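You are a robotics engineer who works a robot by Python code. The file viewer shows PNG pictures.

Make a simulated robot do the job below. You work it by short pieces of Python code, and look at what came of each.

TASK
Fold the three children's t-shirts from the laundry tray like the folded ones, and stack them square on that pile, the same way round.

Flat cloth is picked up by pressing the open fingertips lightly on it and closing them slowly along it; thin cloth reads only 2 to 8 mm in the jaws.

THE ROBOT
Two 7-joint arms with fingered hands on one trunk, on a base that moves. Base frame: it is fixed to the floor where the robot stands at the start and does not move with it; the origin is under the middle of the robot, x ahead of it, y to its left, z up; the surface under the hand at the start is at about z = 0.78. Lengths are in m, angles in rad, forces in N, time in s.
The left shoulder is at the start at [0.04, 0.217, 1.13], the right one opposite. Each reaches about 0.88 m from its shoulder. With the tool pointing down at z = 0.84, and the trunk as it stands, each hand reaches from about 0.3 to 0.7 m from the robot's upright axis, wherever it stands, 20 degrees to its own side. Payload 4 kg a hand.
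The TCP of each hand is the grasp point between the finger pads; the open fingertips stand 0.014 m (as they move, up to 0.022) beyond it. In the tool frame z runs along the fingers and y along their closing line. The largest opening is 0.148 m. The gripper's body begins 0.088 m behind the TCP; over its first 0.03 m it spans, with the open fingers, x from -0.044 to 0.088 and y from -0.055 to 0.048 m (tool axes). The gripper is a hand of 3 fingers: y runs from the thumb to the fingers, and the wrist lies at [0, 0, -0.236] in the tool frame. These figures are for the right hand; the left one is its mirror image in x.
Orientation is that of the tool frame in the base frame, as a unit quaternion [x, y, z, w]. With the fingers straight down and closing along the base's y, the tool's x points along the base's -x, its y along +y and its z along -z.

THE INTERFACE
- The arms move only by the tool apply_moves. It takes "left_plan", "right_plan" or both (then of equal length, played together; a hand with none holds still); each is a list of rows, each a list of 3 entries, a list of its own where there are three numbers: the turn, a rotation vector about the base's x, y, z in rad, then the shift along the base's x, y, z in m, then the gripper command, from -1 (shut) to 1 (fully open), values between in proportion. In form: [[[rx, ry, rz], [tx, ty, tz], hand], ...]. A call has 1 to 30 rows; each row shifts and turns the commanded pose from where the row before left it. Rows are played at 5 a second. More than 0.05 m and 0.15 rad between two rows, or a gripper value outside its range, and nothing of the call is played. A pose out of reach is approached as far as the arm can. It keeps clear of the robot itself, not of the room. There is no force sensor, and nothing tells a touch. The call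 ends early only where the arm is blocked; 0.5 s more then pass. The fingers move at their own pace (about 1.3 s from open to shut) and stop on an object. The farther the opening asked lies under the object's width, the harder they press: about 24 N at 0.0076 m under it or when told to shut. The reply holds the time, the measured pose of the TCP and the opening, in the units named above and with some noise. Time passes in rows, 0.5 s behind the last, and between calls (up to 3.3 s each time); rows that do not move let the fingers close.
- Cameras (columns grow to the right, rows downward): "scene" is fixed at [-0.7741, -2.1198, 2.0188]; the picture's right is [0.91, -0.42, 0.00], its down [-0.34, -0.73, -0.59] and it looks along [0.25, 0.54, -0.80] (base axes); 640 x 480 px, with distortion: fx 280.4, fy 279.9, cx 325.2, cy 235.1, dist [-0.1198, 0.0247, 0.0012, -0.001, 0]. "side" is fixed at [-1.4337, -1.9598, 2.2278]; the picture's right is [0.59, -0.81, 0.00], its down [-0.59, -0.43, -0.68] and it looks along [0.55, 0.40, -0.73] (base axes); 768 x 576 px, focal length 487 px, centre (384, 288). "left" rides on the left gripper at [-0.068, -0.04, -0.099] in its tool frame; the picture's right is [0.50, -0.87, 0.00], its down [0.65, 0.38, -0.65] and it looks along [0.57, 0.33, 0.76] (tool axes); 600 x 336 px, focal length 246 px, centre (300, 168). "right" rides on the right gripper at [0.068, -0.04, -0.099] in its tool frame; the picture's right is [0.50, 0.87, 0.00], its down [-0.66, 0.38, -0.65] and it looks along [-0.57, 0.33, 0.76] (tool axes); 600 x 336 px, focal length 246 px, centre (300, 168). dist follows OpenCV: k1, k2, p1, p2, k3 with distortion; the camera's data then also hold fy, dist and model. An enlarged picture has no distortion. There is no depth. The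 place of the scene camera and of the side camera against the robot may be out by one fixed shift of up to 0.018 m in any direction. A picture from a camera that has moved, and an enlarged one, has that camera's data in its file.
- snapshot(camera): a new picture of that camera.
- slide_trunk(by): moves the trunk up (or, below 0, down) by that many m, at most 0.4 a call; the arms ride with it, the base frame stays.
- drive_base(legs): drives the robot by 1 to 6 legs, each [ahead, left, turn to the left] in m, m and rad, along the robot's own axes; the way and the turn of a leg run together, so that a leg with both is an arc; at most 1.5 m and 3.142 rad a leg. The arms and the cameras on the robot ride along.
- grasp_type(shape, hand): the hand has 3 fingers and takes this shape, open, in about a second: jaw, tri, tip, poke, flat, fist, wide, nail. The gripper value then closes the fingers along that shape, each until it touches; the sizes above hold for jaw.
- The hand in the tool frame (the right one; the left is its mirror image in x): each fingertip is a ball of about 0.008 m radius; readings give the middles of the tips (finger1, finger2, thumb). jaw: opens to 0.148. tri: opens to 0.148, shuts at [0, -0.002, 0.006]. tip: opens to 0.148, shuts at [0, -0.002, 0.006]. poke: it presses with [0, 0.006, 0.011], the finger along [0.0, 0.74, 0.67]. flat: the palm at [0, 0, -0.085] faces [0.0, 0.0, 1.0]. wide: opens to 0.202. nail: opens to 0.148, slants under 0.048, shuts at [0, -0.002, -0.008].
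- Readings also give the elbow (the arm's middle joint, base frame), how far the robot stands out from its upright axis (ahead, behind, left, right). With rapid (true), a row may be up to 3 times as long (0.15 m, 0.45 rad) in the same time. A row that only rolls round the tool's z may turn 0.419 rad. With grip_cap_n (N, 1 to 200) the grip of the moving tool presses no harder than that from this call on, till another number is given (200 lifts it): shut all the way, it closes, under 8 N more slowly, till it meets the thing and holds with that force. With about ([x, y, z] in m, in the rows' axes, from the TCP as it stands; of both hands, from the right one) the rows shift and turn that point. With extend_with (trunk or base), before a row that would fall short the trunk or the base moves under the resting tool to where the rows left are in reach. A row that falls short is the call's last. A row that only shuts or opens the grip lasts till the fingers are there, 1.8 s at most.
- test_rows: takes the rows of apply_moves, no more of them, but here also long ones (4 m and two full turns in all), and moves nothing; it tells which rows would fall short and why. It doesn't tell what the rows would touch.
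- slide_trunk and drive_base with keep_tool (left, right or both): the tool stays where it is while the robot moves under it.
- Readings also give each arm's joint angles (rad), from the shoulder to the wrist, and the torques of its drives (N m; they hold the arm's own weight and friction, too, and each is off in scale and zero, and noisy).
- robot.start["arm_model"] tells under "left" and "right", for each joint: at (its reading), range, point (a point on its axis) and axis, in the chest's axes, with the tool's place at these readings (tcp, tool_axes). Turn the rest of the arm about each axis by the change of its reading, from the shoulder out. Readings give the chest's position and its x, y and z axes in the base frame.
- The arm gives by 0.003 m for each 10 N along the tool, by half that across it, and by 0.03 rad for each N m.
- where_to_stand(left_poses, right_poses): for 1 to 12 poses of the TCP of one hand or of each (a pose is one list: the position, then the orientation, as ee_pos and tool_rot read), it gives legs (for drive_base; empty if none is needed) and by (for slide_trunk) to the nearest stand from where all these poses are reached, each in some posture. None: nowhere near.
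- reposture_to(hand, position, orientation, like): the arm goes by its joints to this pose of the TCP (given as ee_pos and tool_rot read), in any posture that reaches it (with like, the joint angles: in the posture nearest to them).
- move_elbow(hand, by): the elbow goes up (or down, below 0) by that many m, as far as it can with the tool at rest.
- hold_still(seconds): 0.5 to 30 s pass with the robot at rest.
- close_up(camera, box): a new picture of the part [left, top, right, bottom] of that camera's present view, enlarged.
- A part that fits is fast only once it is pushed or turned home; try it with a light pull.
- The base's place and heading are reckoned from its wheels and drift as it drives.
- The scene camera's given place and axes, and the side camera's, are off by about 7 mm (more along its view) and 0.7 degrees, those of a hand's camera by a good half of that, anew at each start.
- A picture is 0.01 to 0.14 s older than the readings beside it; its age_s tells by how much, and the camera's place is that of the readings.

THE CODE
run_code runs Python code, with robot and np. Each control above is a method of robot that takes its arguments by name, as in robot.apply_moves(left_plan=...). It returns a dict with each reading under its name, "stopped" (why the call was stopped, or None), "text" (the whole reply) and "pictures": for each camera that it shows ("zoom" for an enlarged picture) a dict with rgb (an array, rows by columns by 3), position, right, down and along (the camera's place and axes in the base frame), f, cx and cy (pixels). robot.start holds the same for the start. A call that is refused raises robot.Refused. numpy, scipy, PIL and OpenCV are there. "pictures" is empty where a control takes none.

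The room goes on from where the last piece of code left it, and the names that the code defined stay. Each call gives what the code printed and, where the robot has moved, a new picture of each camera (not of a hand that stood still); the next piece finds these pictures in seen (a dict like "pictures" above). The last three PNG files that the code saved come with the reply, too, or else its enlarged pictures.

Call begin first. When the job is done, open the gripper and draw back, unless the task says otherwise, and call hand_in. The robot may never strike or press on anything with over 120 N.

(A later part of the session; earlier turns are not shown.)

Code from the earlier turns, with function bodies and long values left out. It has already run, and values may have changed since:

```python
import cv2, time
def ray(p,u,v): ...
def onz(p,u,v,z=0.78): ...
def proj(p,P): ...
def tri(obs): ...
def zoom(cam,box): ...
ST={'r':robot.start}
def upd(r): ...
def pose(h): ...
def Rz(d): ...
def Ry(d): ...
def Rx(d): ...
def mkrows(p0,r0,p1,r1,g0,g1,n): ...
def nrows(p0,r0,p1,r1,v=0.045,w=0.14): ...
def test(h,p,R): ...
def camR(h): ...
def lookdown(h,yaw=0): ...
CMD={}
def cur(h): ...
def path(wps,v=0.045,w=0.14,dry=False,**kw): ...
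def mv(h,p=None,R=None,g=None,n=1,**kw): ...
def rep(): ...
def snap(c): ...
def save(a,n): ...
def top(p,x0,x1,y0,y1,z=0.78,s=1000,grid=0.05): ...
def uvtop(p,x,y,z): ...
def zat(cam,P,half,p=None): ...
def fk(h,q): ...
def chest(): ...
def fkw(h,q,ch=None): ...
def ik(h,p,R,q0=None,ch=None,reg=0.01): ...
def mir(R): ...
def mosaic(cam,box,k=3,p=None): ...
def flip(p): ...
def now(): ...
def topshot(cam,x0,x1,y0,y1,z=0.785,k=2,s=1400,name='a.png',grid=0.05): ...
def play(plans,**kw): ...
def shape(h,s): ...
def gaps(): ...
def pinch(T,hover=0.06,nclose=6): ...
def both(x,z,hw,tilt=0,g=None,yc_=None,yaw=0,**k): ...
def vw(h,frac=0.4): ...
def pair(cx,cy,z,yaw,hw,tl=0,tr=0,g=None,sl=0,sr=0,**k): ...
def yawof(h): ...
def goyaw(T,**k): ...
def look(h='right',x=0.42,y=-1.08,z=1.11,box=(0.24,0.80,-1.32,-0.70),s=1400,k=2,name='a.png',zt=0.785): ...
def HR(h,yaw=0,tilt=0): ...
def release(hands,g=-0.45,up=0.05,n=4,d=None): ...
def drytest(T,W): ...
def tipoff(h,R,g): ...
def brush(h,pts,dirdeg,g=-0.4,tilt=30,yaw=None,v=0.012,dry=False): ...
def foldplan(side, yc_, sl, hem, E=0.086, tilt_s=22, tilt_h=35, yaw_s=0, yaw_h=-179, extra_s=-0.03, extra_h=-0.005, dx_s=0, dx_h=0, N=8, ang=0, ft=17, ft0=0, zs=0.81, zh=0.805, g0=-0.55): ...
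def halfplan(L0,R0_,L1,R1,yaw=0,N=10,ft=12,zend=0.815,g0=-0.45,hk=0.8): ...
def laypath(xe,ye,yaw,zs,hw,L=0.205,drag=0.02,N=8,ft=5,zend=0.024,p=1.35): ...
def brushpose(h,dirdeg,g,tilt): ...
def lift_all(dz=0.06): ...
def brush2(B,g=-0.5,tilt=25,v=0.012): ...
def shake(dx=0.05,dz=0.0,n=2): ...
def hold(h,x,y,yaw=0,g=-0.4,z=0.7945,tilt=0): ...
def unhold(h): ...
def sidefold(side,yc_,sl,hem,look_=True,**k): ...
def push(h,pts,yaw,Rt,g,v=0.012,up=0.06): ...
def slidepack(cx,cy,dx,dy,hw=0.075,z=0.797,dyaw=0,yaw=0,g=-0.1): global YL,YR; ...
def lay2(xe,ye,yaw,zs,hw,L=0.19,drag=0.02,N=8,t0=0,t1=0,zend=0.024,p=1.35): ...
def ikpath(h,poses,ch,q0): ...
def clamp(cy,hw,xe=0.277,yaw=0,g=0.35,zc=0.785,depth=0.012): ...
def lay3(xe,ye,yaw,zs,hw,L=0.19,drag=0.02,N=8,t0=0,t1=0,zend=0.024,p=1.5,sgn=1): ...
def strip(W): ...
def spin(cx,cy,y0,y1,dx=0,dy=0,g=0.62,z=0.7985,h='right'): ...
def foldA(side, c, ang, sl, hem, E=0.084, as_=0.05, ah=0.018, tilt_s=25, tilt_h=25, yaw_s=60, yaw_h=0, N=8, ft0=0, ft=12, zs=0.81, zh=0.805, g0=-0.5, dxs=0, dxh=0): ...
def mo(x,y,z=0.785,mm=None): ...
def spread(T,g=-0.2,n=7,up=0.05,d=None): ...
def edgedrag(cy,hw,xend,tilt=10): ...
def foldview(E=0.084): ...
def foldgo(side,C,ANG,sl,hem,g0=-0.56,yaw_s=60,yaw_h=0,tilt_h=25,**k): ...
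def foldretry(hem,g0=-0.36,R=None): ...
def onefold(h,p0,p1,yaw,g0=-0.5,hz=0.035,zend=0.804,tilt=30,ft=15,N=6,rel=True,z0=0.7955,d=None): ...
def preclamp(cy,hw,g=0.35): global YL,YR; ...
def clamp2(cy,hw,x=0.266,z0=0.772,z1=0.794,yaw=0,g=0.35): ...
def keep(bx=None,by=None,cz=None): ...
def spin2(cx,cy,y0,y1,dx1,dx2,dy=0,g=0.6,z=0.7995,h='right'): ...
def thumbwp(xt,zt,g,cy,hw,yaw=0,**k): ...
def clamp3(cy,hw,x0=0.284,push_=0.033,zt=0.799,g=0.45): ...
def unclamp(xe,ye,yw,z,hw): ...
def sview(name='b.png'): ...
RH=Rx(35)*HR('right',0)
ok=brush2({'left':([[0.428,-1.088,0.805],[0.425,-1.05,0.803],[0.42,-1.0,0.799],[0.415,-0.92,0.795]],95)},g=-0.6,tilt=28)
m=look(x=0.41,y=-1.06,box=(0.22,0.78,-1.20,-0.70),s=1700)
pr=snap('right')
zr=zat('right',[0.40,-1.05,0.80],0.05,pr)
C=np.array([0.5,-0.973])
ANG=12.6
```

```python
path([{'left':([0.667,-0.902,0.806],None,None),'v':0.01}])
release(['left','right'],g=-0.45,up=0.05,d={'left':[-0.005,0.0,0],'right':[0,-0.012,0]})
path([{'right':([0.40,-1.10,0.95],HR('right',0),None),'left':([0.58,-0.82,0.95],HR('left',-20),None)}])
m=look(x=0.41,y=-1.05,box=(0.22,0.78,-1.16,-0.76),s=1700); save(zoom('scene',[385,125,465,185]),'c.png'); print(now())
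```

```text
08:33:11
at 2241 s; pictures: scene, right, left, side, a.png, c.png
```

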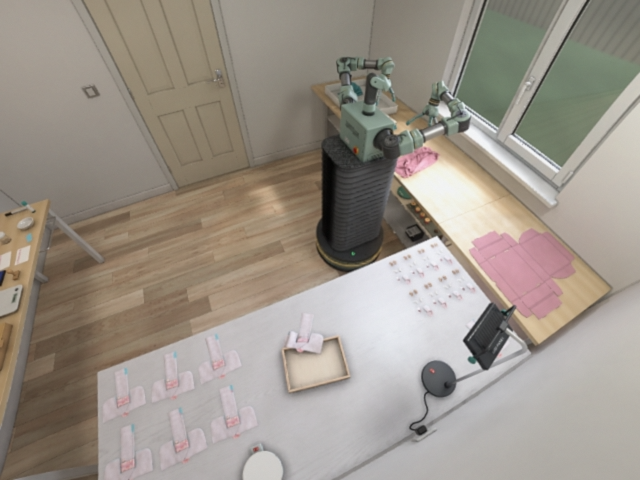

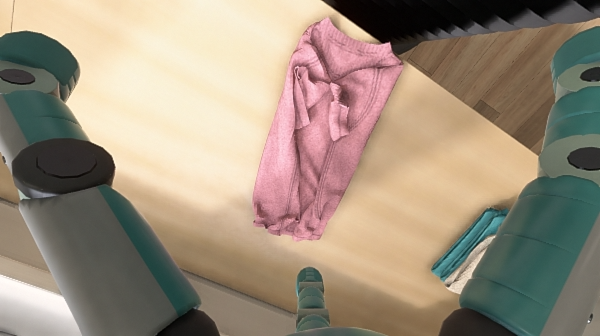

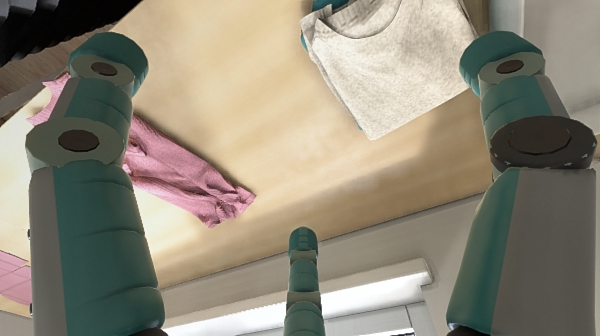

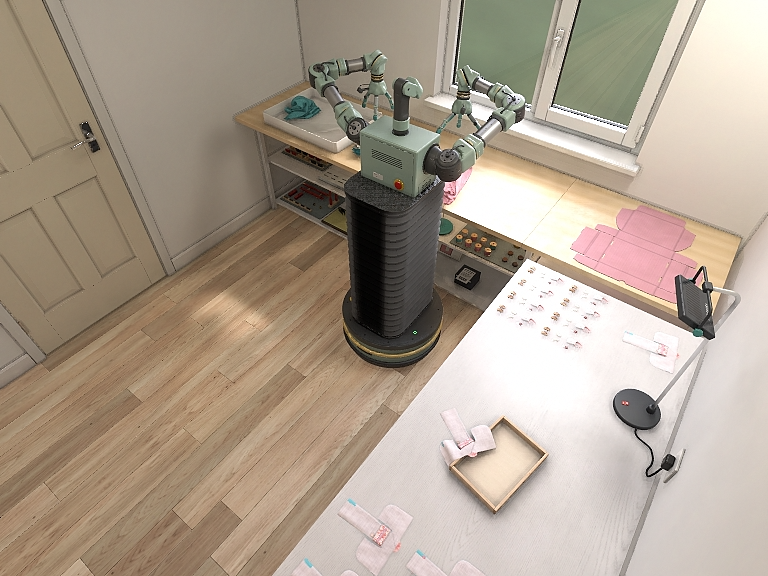

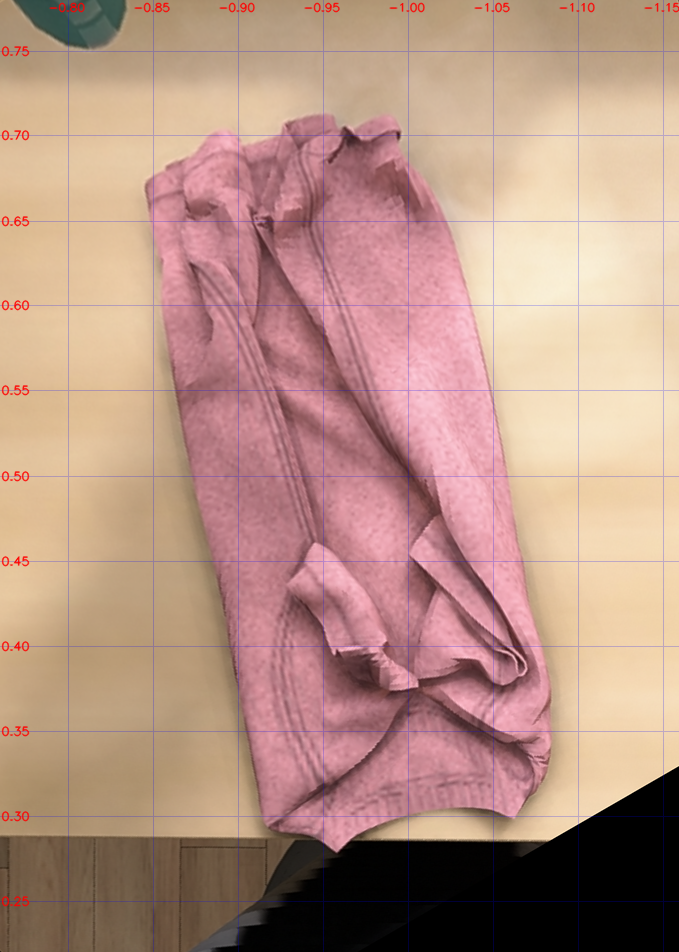

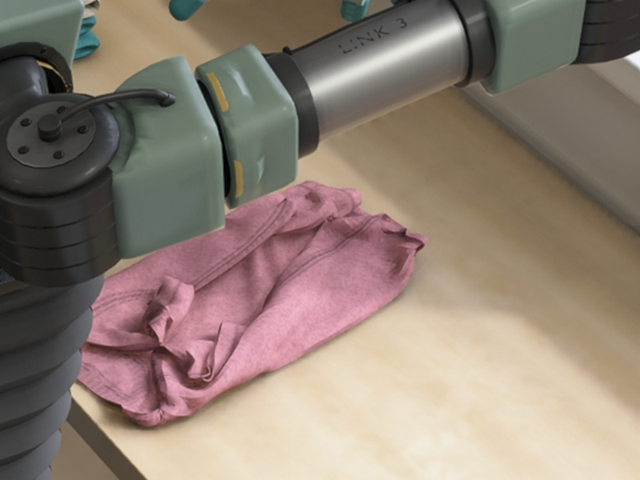

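```python
m=topshot('right',0.24,0.76,-1.2,-0.74,s=2000)
print(ST['r']['text'])
```

```text
t: 2240.9
left_ee_pos: [0.4175, -0.5813, 1.0805]
left_tool_rot: [1.0, -0.002, 0.0, 0.0]
left_finger_gap: 0.1468
left_shape: jaw
left_fingertips: [[-0.0714, 0.0409, 0.0068], [0.0707, 0.0414, 0.0062], [0.0002, -0.0824, 0.0071]]
left_joint angles: [2.407, 1.166, -2.189, 1.909, -1.895, 1.995, 1.564]
left_joint torques: [9.75, -8.38, 5.66, -1.97, -0.25, 0.13, 0.01]
left_elbow: [0.1757, -0.4358, 1.2937]
right_ee_pos: [0.41, -1.0466, 1.1086]
right_tool_rot: [-0.001, 0.99, -0.07, -0.124]
right_finger_gap: 0.2006
right_shape: wide
right_fingertips: [[0.0938, 0.0541, -0.0098], [-0.0947, 0.055, -0.0119], [-0.0001, -0.1093, -0.0137]]
right_joint angles: [1.927, 0.321, -1.557, 1.696, -1.847, 2.313, 2.152]
right_joint torques: [15.39, 0.27, 6.29, -2.13, 0.25, 0.04, -0.12]
right_elbow: [0.384, -1.2832, 1.3044]
trunk travel left (down, up): [-0.351, 0.155]
robot x, y, heading: [0.0091, -0.9822, 0.003]
stands out: [0.51, 0.276, 0.621, 0.358]
chest position: [0.0152, -0.9786, 1.1792]
chest axes: [[1.0, -0.0003, -0.0041], [0.0003, 1.0, -0.0015], [0.0041, 0.0015, 1.0]]
at 2241 s; pictures: a.png
```

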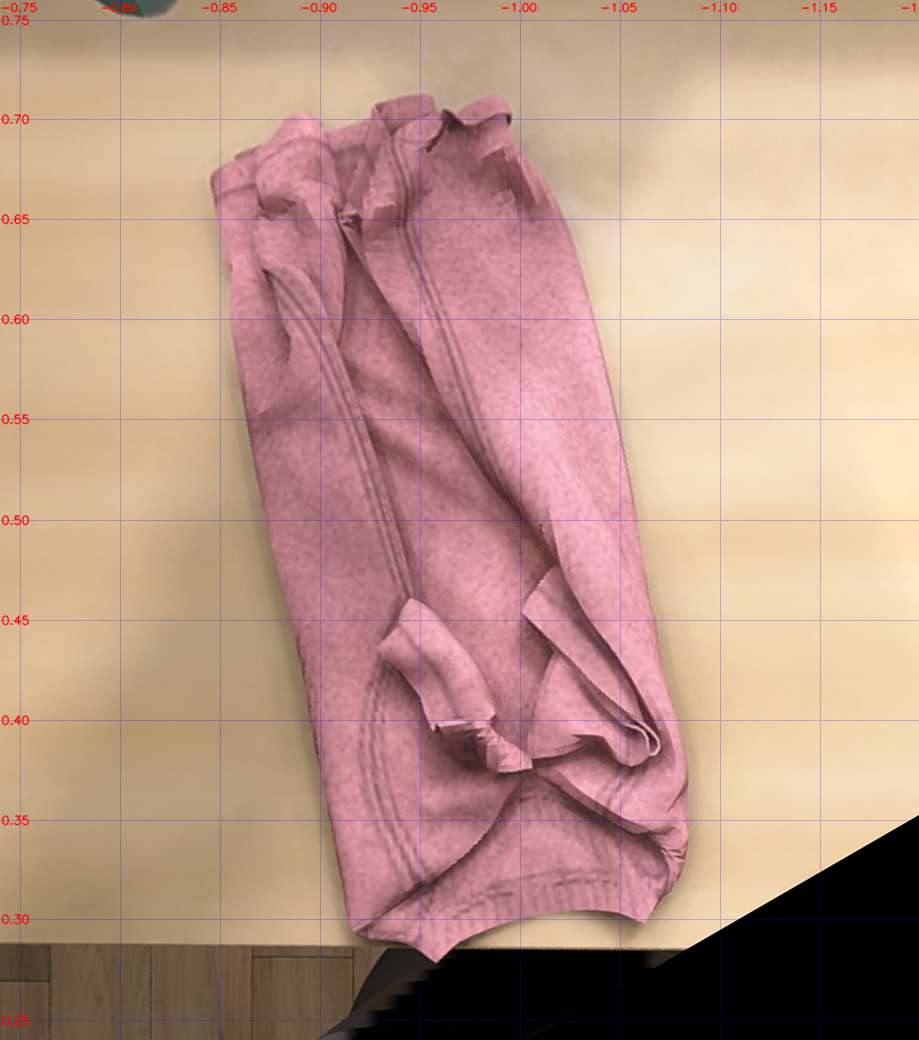

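```python
shape('right','jaw')
goyaw({'right':([0.45,-1.10,0.98],100,None,-0.5)})
goyaw({'left':([0.335,-0.915,0.87],0,Rx(-35),-1)})
path([{'left':([0.335,-0.922,0.815],None,None),'v':0.025},{'left':([0.335,-0.922,0.799],None,None),'n':2}])
ok=brush2({'right':([(0.402,-0.925,0.803),(0.415,-0.965,0.801),(0.437,-1.01,0.801)],-68)},g=-0.45,tilt=25)
print(ok)
unhold('left')
m=look(x=0.42,y=-1.05,box=(0.24,0.76,-1.2,-0.74),s=2000)
```

```text
True
!! ['left hand out of reach, approached as far as the arm can: row 3 (row 3: joint 4 at its end (1 is at the shoulder); short by 0.016 m and 0.0 rad)']
at 2270 s; pictures: scene, right, side, a.png
```

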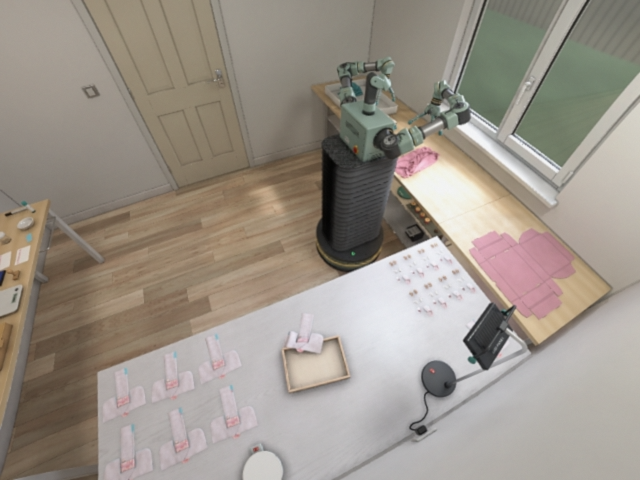

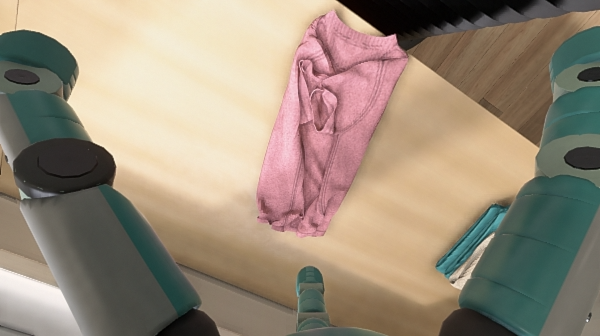

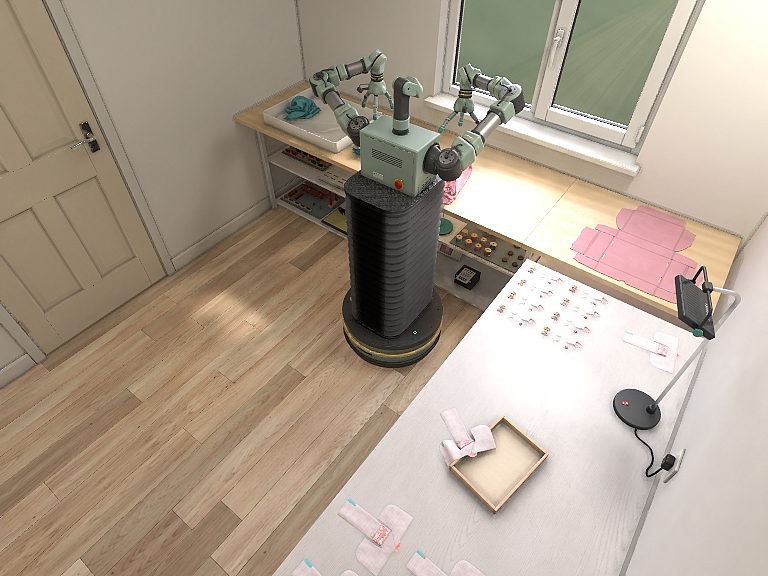

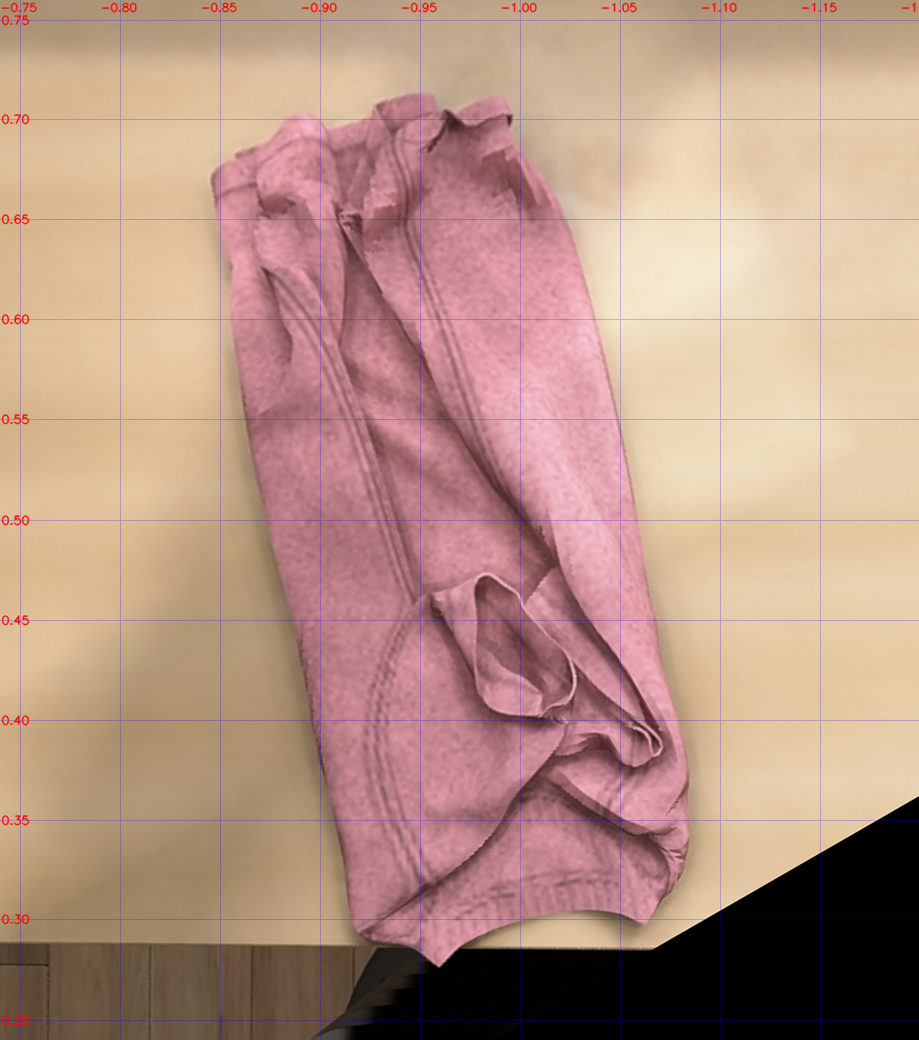

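```python
print(ST['r']['left_ee_pos'],ST['r']['right_ee_pos'])
shape('right','jaw')
goyaw({'right':([0.45,-1.10,0.98],100,None,-0.5)})
goyaw({'left':([0.365,-0.912,0.87],0,Rx(-35),-1)})
path([{'left':([0.36,-0.918,0.815],None,None),'v':0.025},{'left':([0.36,-0.918,0.799],None,None),'n':2}])
ok=brush2({'right':([(0.42,-0.95,0.80),(0.43,-0.99,0.80),(0.45,-1.045,0.803)],-68)},g=-0.45,tilt=25)
print(ok)
path([{'left':([0.38,-0.89,0.88],None,None),'v':0.03}])
goyaw({'left':([0.42,-0.75,0.96],0,None,1)})
m=look(x=0.42,y=-1.05,box=(0.24,0.76,-1.2,-0.74),s=2000)
```

```text
[0.4169, -0.5786, 1.0803] [0.4232, -1.0492, 1.1109]
True
at 2299 s; pictures: scene, side, a.png
```

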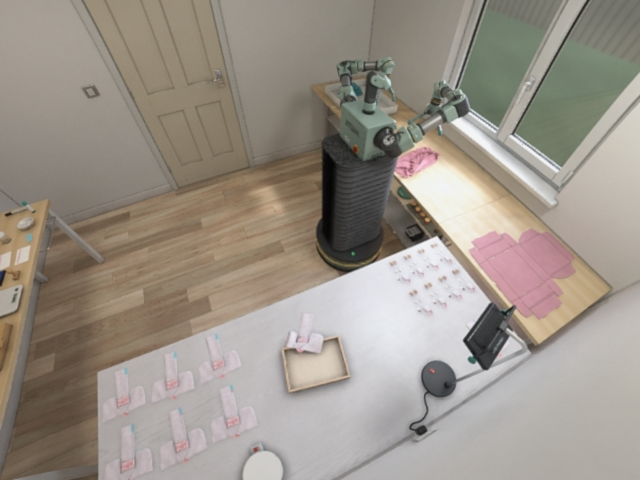

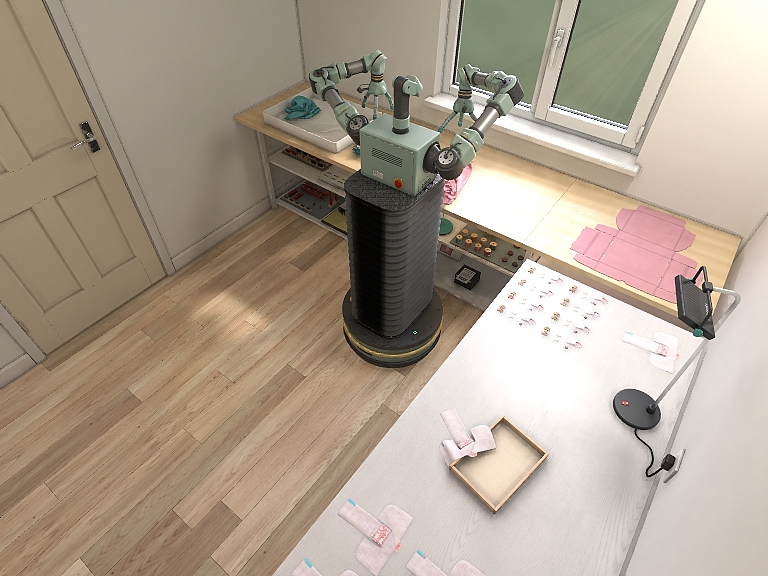

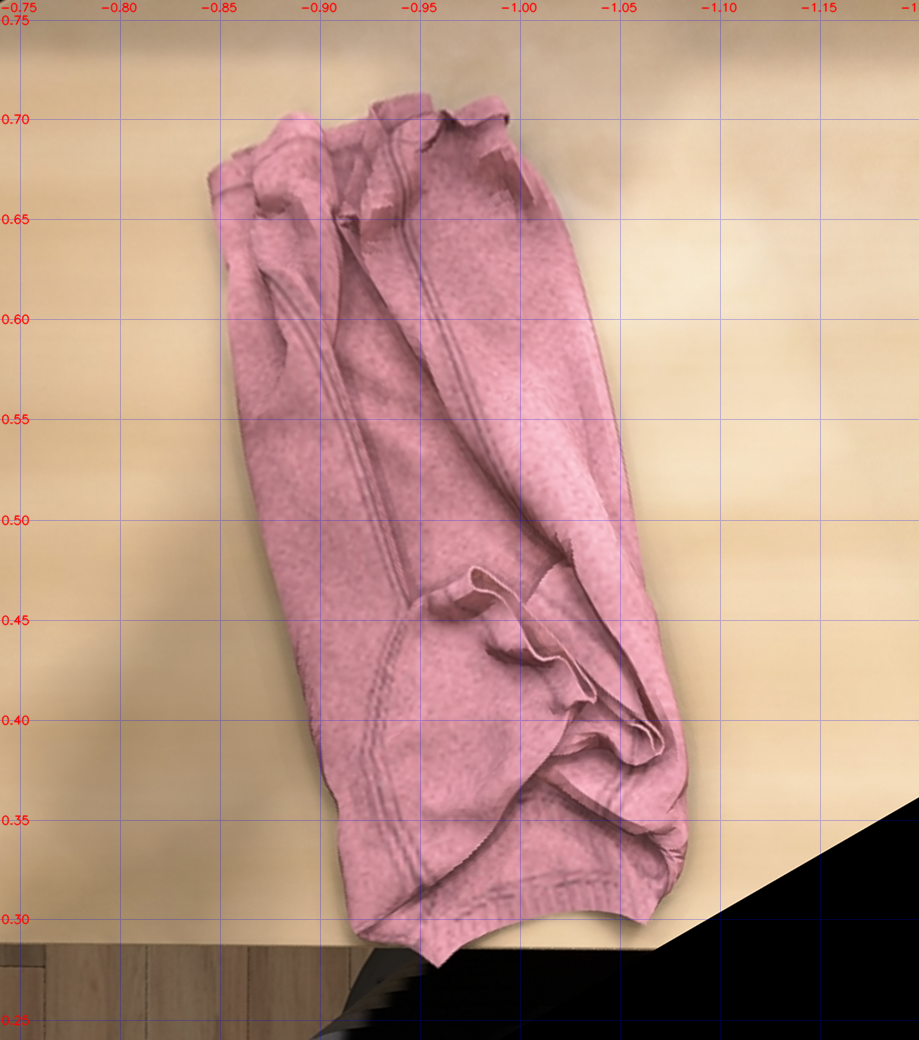

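```python
shape('right','jaw'); shape('left','jaw'); YL=YR=0
goyaw({'left':([0.44,-0.84,0.96],0,None,-0.55),'right':([0.44,-1.12,0.96],0,None,-0.55)})
bx,by,bh=ST['r']['robot x, y, heading']
upd(robot.drive_base(legs=[[-0.10-bx,-0.975-by,-bh]])); CMD.clear()
cx,cy=0.385,-0.994
W=[pair(cx,cy,0.84,10,0.068,g=-0.55,v=0.03),pair(cx,cy,0.7995,10,0.068,v=0.012),pair(cx-0.03,cy+0.018,0.7995,5,0.068,v=0.012),pair(cx-0.053,cy+0.036,0.7995,0,0.068,v=0.012),pair(cx-0.053,cy+0.036,0.86,0,0.068,v=0.02)]
t=path(W,dry=True); print(t[:300])
if 'short' not in t:
    path(W[:2]); print(ST['r']['left_ee_pos'],ST['r']['right_ee_pos']); path(W[2:])
    m=look(x=0.36,y=-1.03,box=(0.20,0.72,-1.2,-0.74),s=2000)
```

```text
every row is in reach
left fingertips at the last pose, as now bent (base frame): [[0.311, -0.902, 0.854], [0.353, -0.902, 0.854], [0.332, -0.865, 0.854]]
right fingertips at the last pose, as now bent (base frame): [[0.311, -1.013, 0.854], [0.353, -1.013, 0.855], [0.332, -1.05, 0.854]]
[0.3743, -0.927, 0.7999] [0.3982, -1.0593, 0.8009]
at 2316 s; pictures: scene, right, left, side, a.png
```

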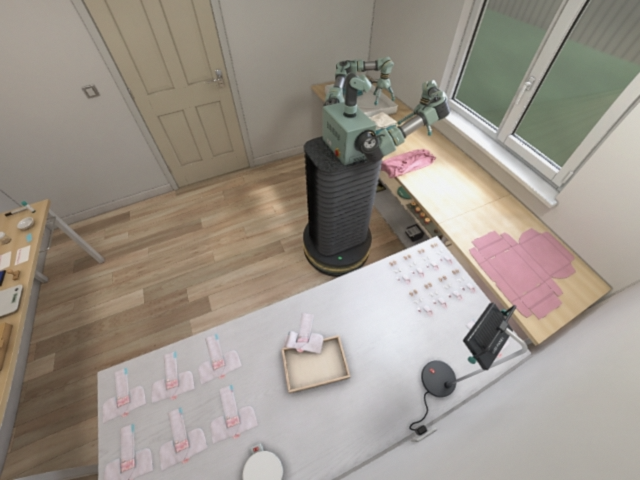

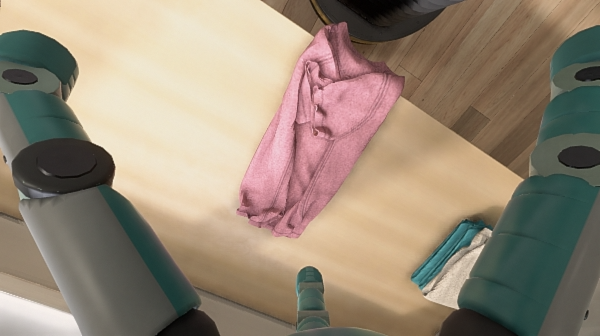

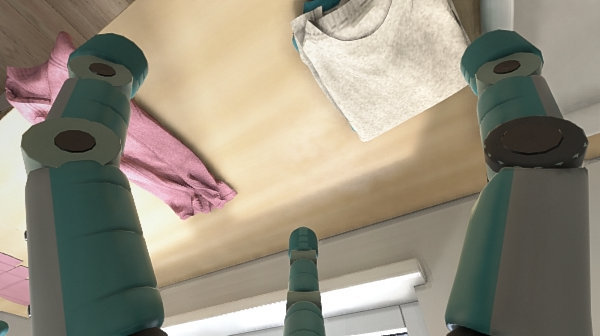

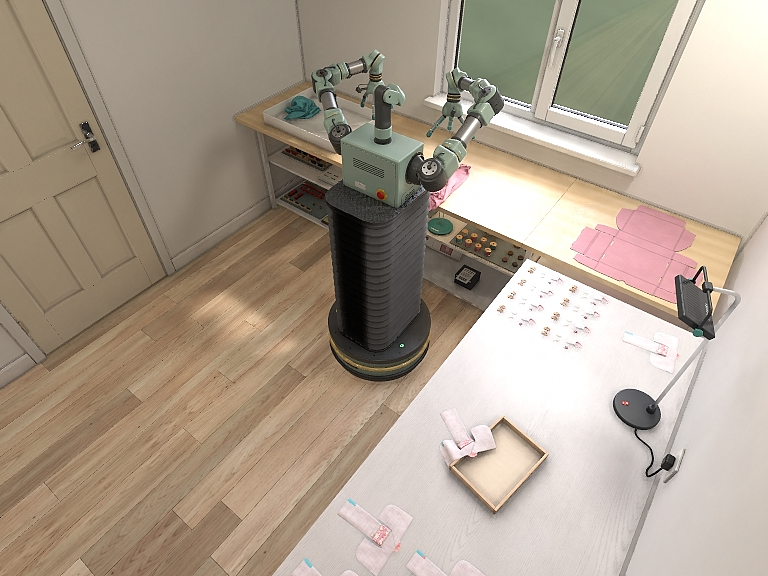

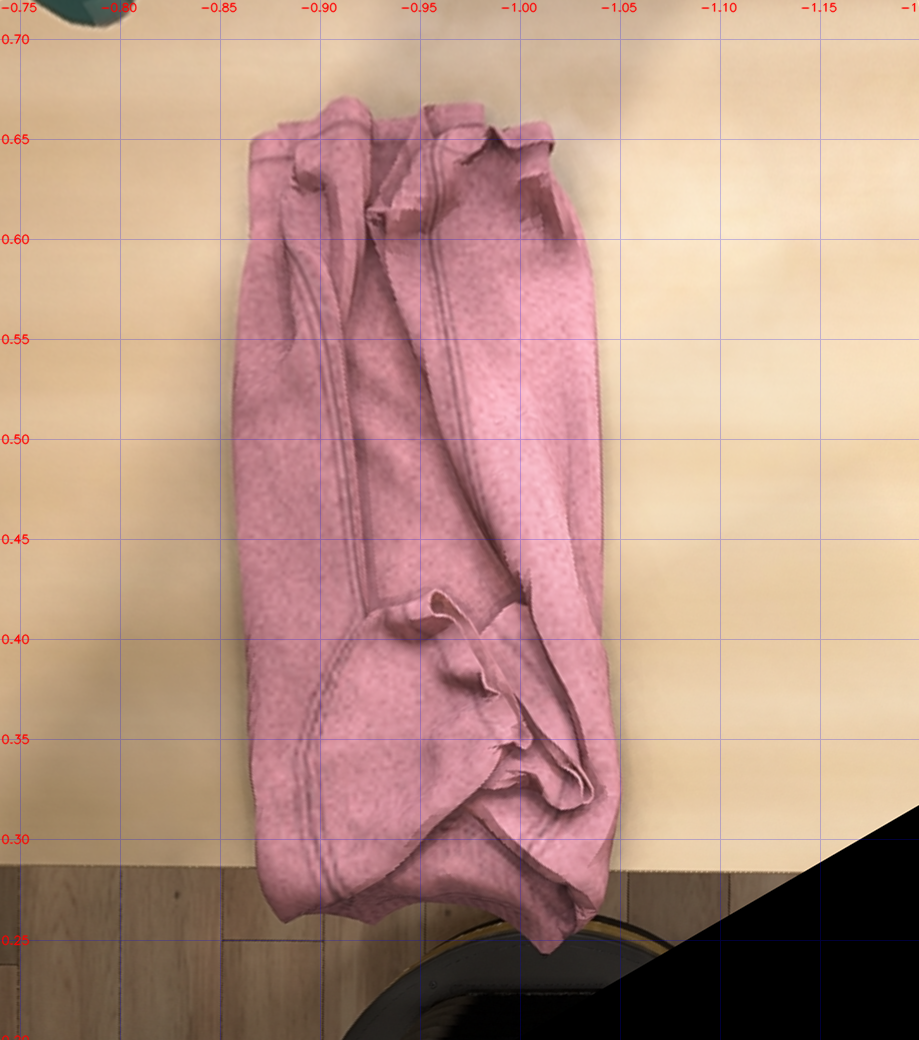

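```python
cy=-0.959
shape('right','jaw')
goyaw({'right':([0.40,-1.10,1.06],0,None,0.35)})
print(preclamp(cy,0.064))
print(ST['r']['robot x, y, heading'],ST['r']['left_ee_pos'],ST['r']['right_ee_pos'])
a=snap('right'); b=snap('left')
def mark(p,P,col=(255,0,0)):
    im=p['rgb'].copy()
    for u,v in proj(p,np.array(P)):
        cv2.circle(im,(int(u),int(v)),2,col,-1)
    return im
P=[[0.283,cy+d,0.781] for d in (-0.088,-0.062,0,0.062,0.088)]
save(cv2.resize(np.vstack([mark(a,P),mark(b,P)]),None,fx=1.6,fy=1.6),'a.png')
```

```text
True
[-0.3314, -0.9547, 0.006] [0.1709, -0.8929, 0.789] [0.1716, -1.0243, 0.7888]
at 2329 s; pictures: scene, right, left, side, a.png
```

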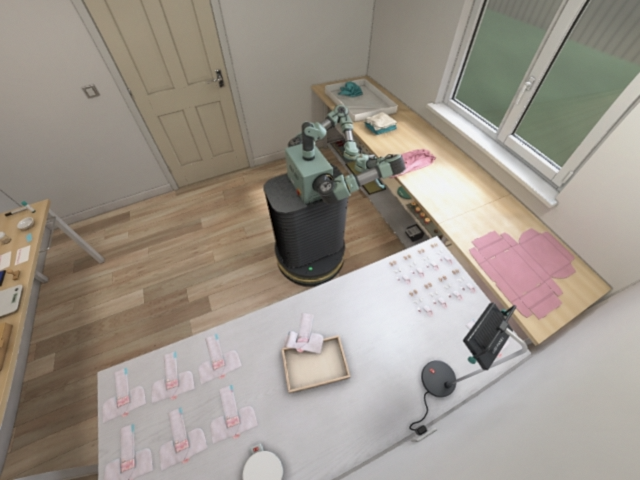

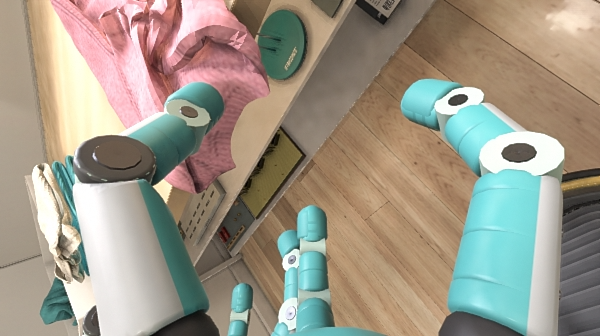

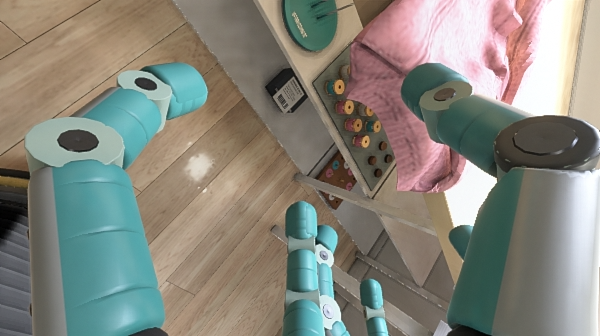

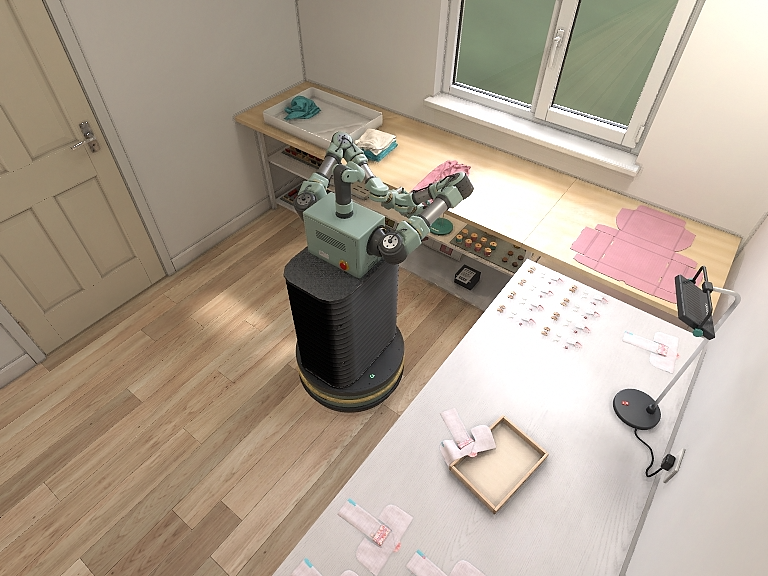

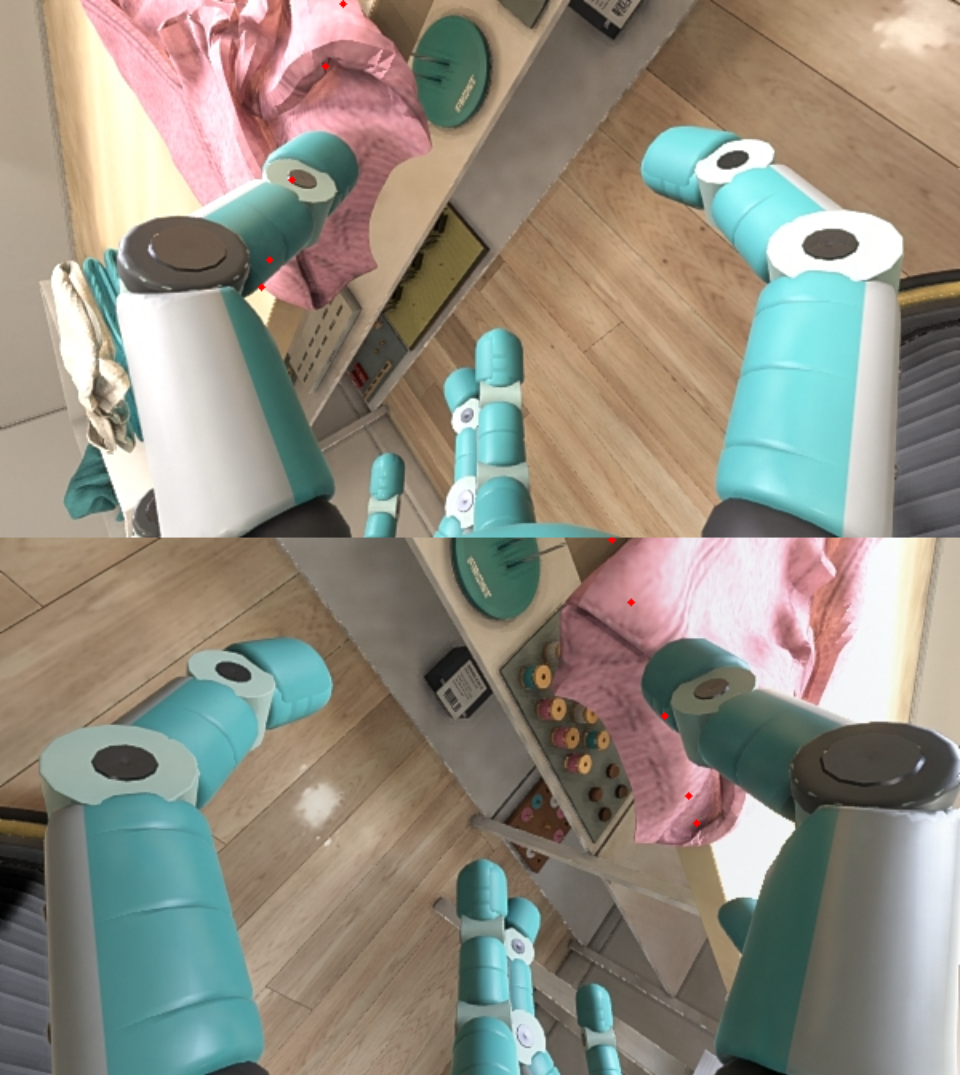

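```python
for n,(ua,ub) in {'Lshoulder':((197,192),(352,41)),'Lneck':((234,167),(346,99)),'Rneck':((269,94),(398,191))}.items():
    try: print(n,tri(a,ua,b,ub))
    except Exception as e: print(e)
```

```text
tri() takes 1 positional argument but 4 were given
tri() takes 1 positional argument but 4 were given
tri() takes 1 positional argument but 4 were given
at 2329 s; pictures: none, as the robot has not moved
```

```python
for n,(ua,ub) in {'Lshoulder':((197,192),(352,41)),'Lneck':((234,167),(346,99)),'Rneck':((269,94),(398,191))}.items():
    print(n,tri([(a,*ua),(b,*ub)]))
```

```text
Lshoulder (array([ 0.2554, -0.8798,  0.7657]), array([0.0045, 0.0045]))
Lneck (array([ 0.2484, -0.9214,  0.7426]), array([0.0057, 0.0057]))
Rneck (array([ 0.2347, -1.0198,  0.7649]), array([0.0069, 0.0069]))
at 2329 s; pictures: none, as the robot has not moved
```

```python
a=clamp3(cy,0.065,x0=0.284,push_=0.03,zt=0.7975)
b=np.vstack([snap('right')['rgb'],snap('left')['rgb']])
save(np.hstack([a,b]),'a.png')
```

```text
clamp (0.0199, 0.0139) [0.2666, -0.8939, 0.7946] [0.2665, -1.0239, 0.7938]
at 2335 s; pictures: scene, right, left, side, a.png
```

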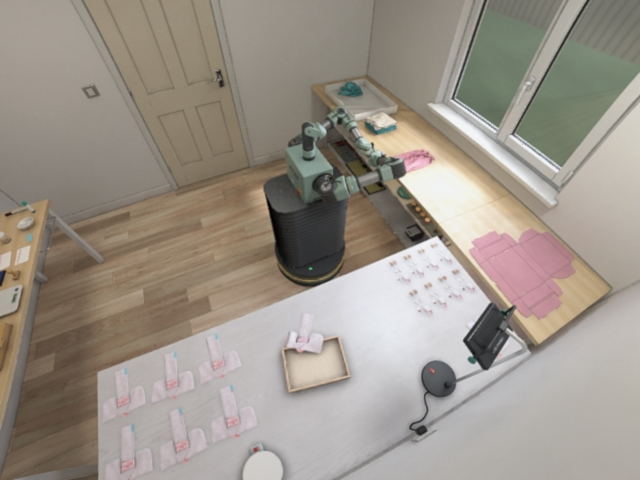

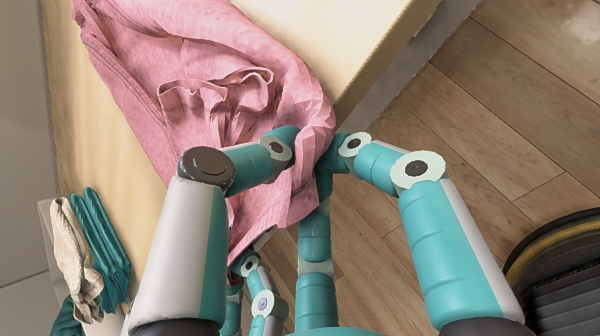

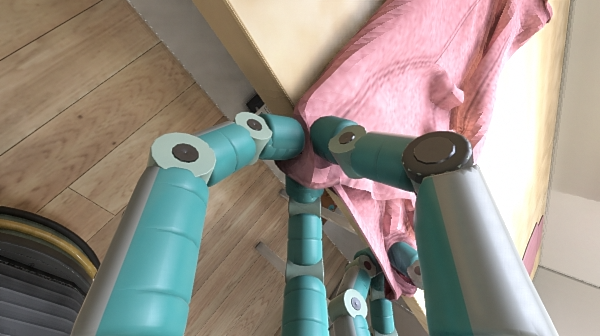

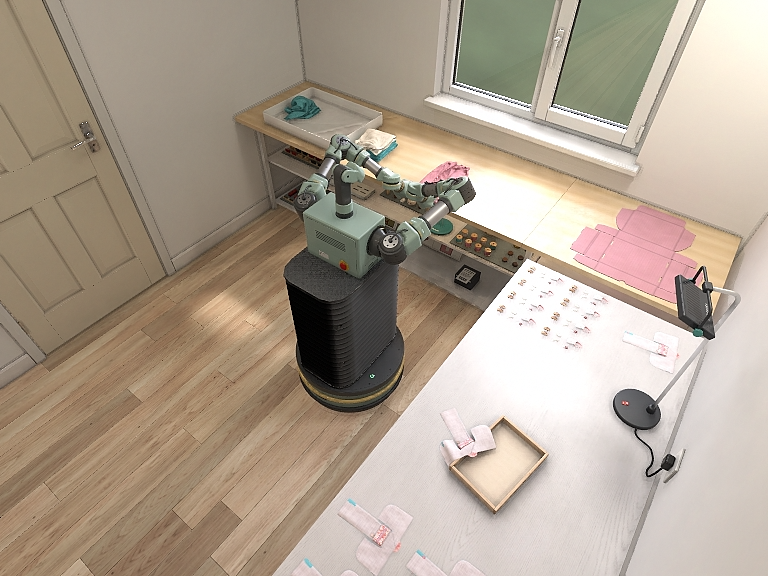

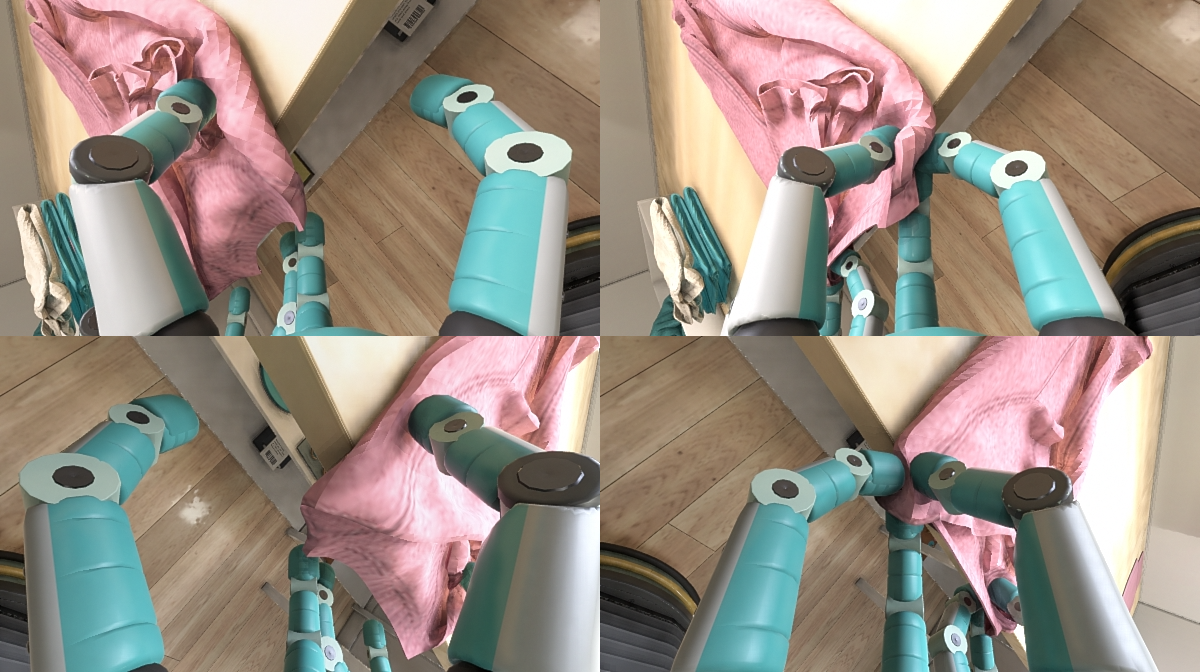

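```python
hw=0.065
path([pair(0.245,cy,0.803,0,hw,45,45,v=0.012)]); print(gaps())
path([pair(0.165,cy,0.815,0,hw,42,42,v=0.02)]); print(gaps())
a=np.vstack([snap('right')['rgb'],snap('left')['rgb']])
path([pair(0.19,cy,0.857,0,hw,33,33,v=0.025),pair(0.235,cy,0.89,0,hw,22,22,v=0.025),pair(0.29,cy,0.895,0,hw,14,14,v=0.025)]); print(gaps())
b=np.vstack([snap('right')['rgb'],snap('left')['rgb']])
save(np.hstack([a,b]),'a.png'); save(zoom('scene',[370,125,450,185]),'b.png')
```

```text
(0.0187, 0.0139)
(0.0185, 0.0139)
(0.0184, 0.0135)
at 2342 s; pictures: scene, right, left, side, a.png, b.png
```

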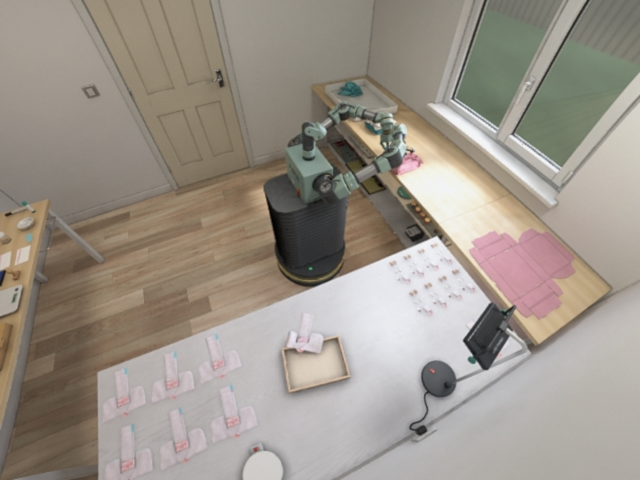

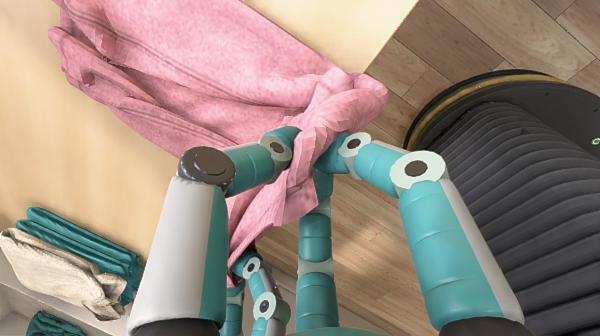

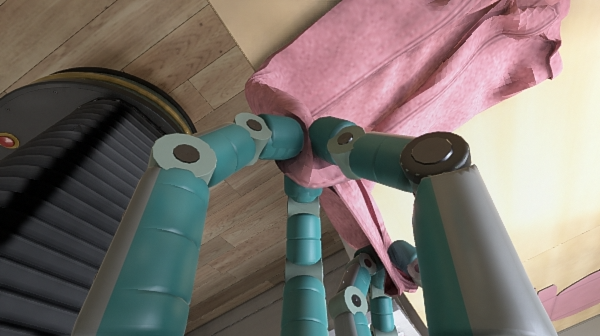

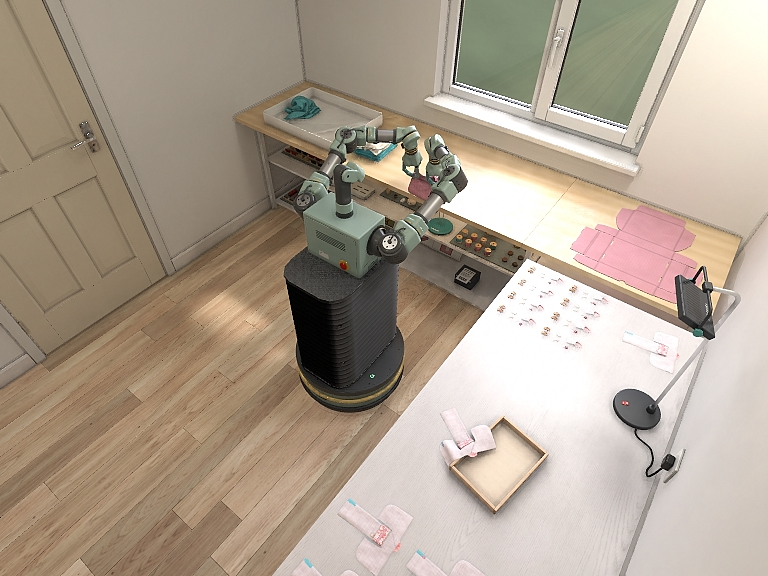

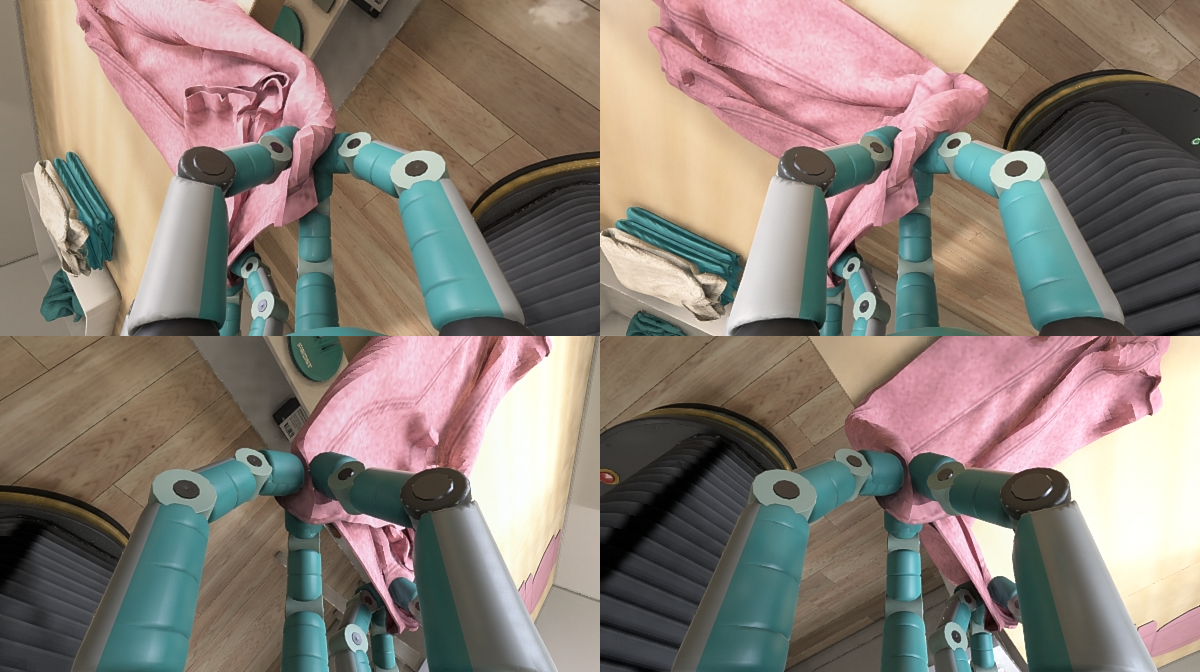

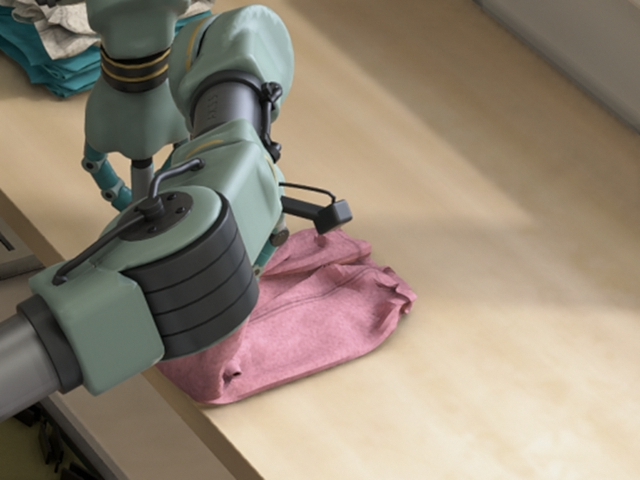

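```python
keep(bx=-0.15,by=cy,cz=1.13)
path([pair(0.35,cy,0.89,0,hw,5,5,v=0.025),pair(0.41,cy,0.878,0,hw,0,0,v=0.025)]); print(gaps())
def twoview(x0,x1,y0,y1,z=0.79,s=1800,name='a.png'):
    a=snap('left'); b=snap('right')
    save(np.hstack([top(a,x0,x1,y0,y1,z,s),top(b,x0,x1,y0,y1,z,s)]),name); return a,b
a,b=twoview(0.26,0.66,cy-0.16,cy+0.16)
```

```text
[-0.154, -0.9618, 0.003] 1.1318 [0.2926, -0.8924, 0.8955] [0.2937, -1.0233, 0.8961]
(0.0182, 0.0134)
at 2351 s; pictures: scene, right, left, side, a.png
```

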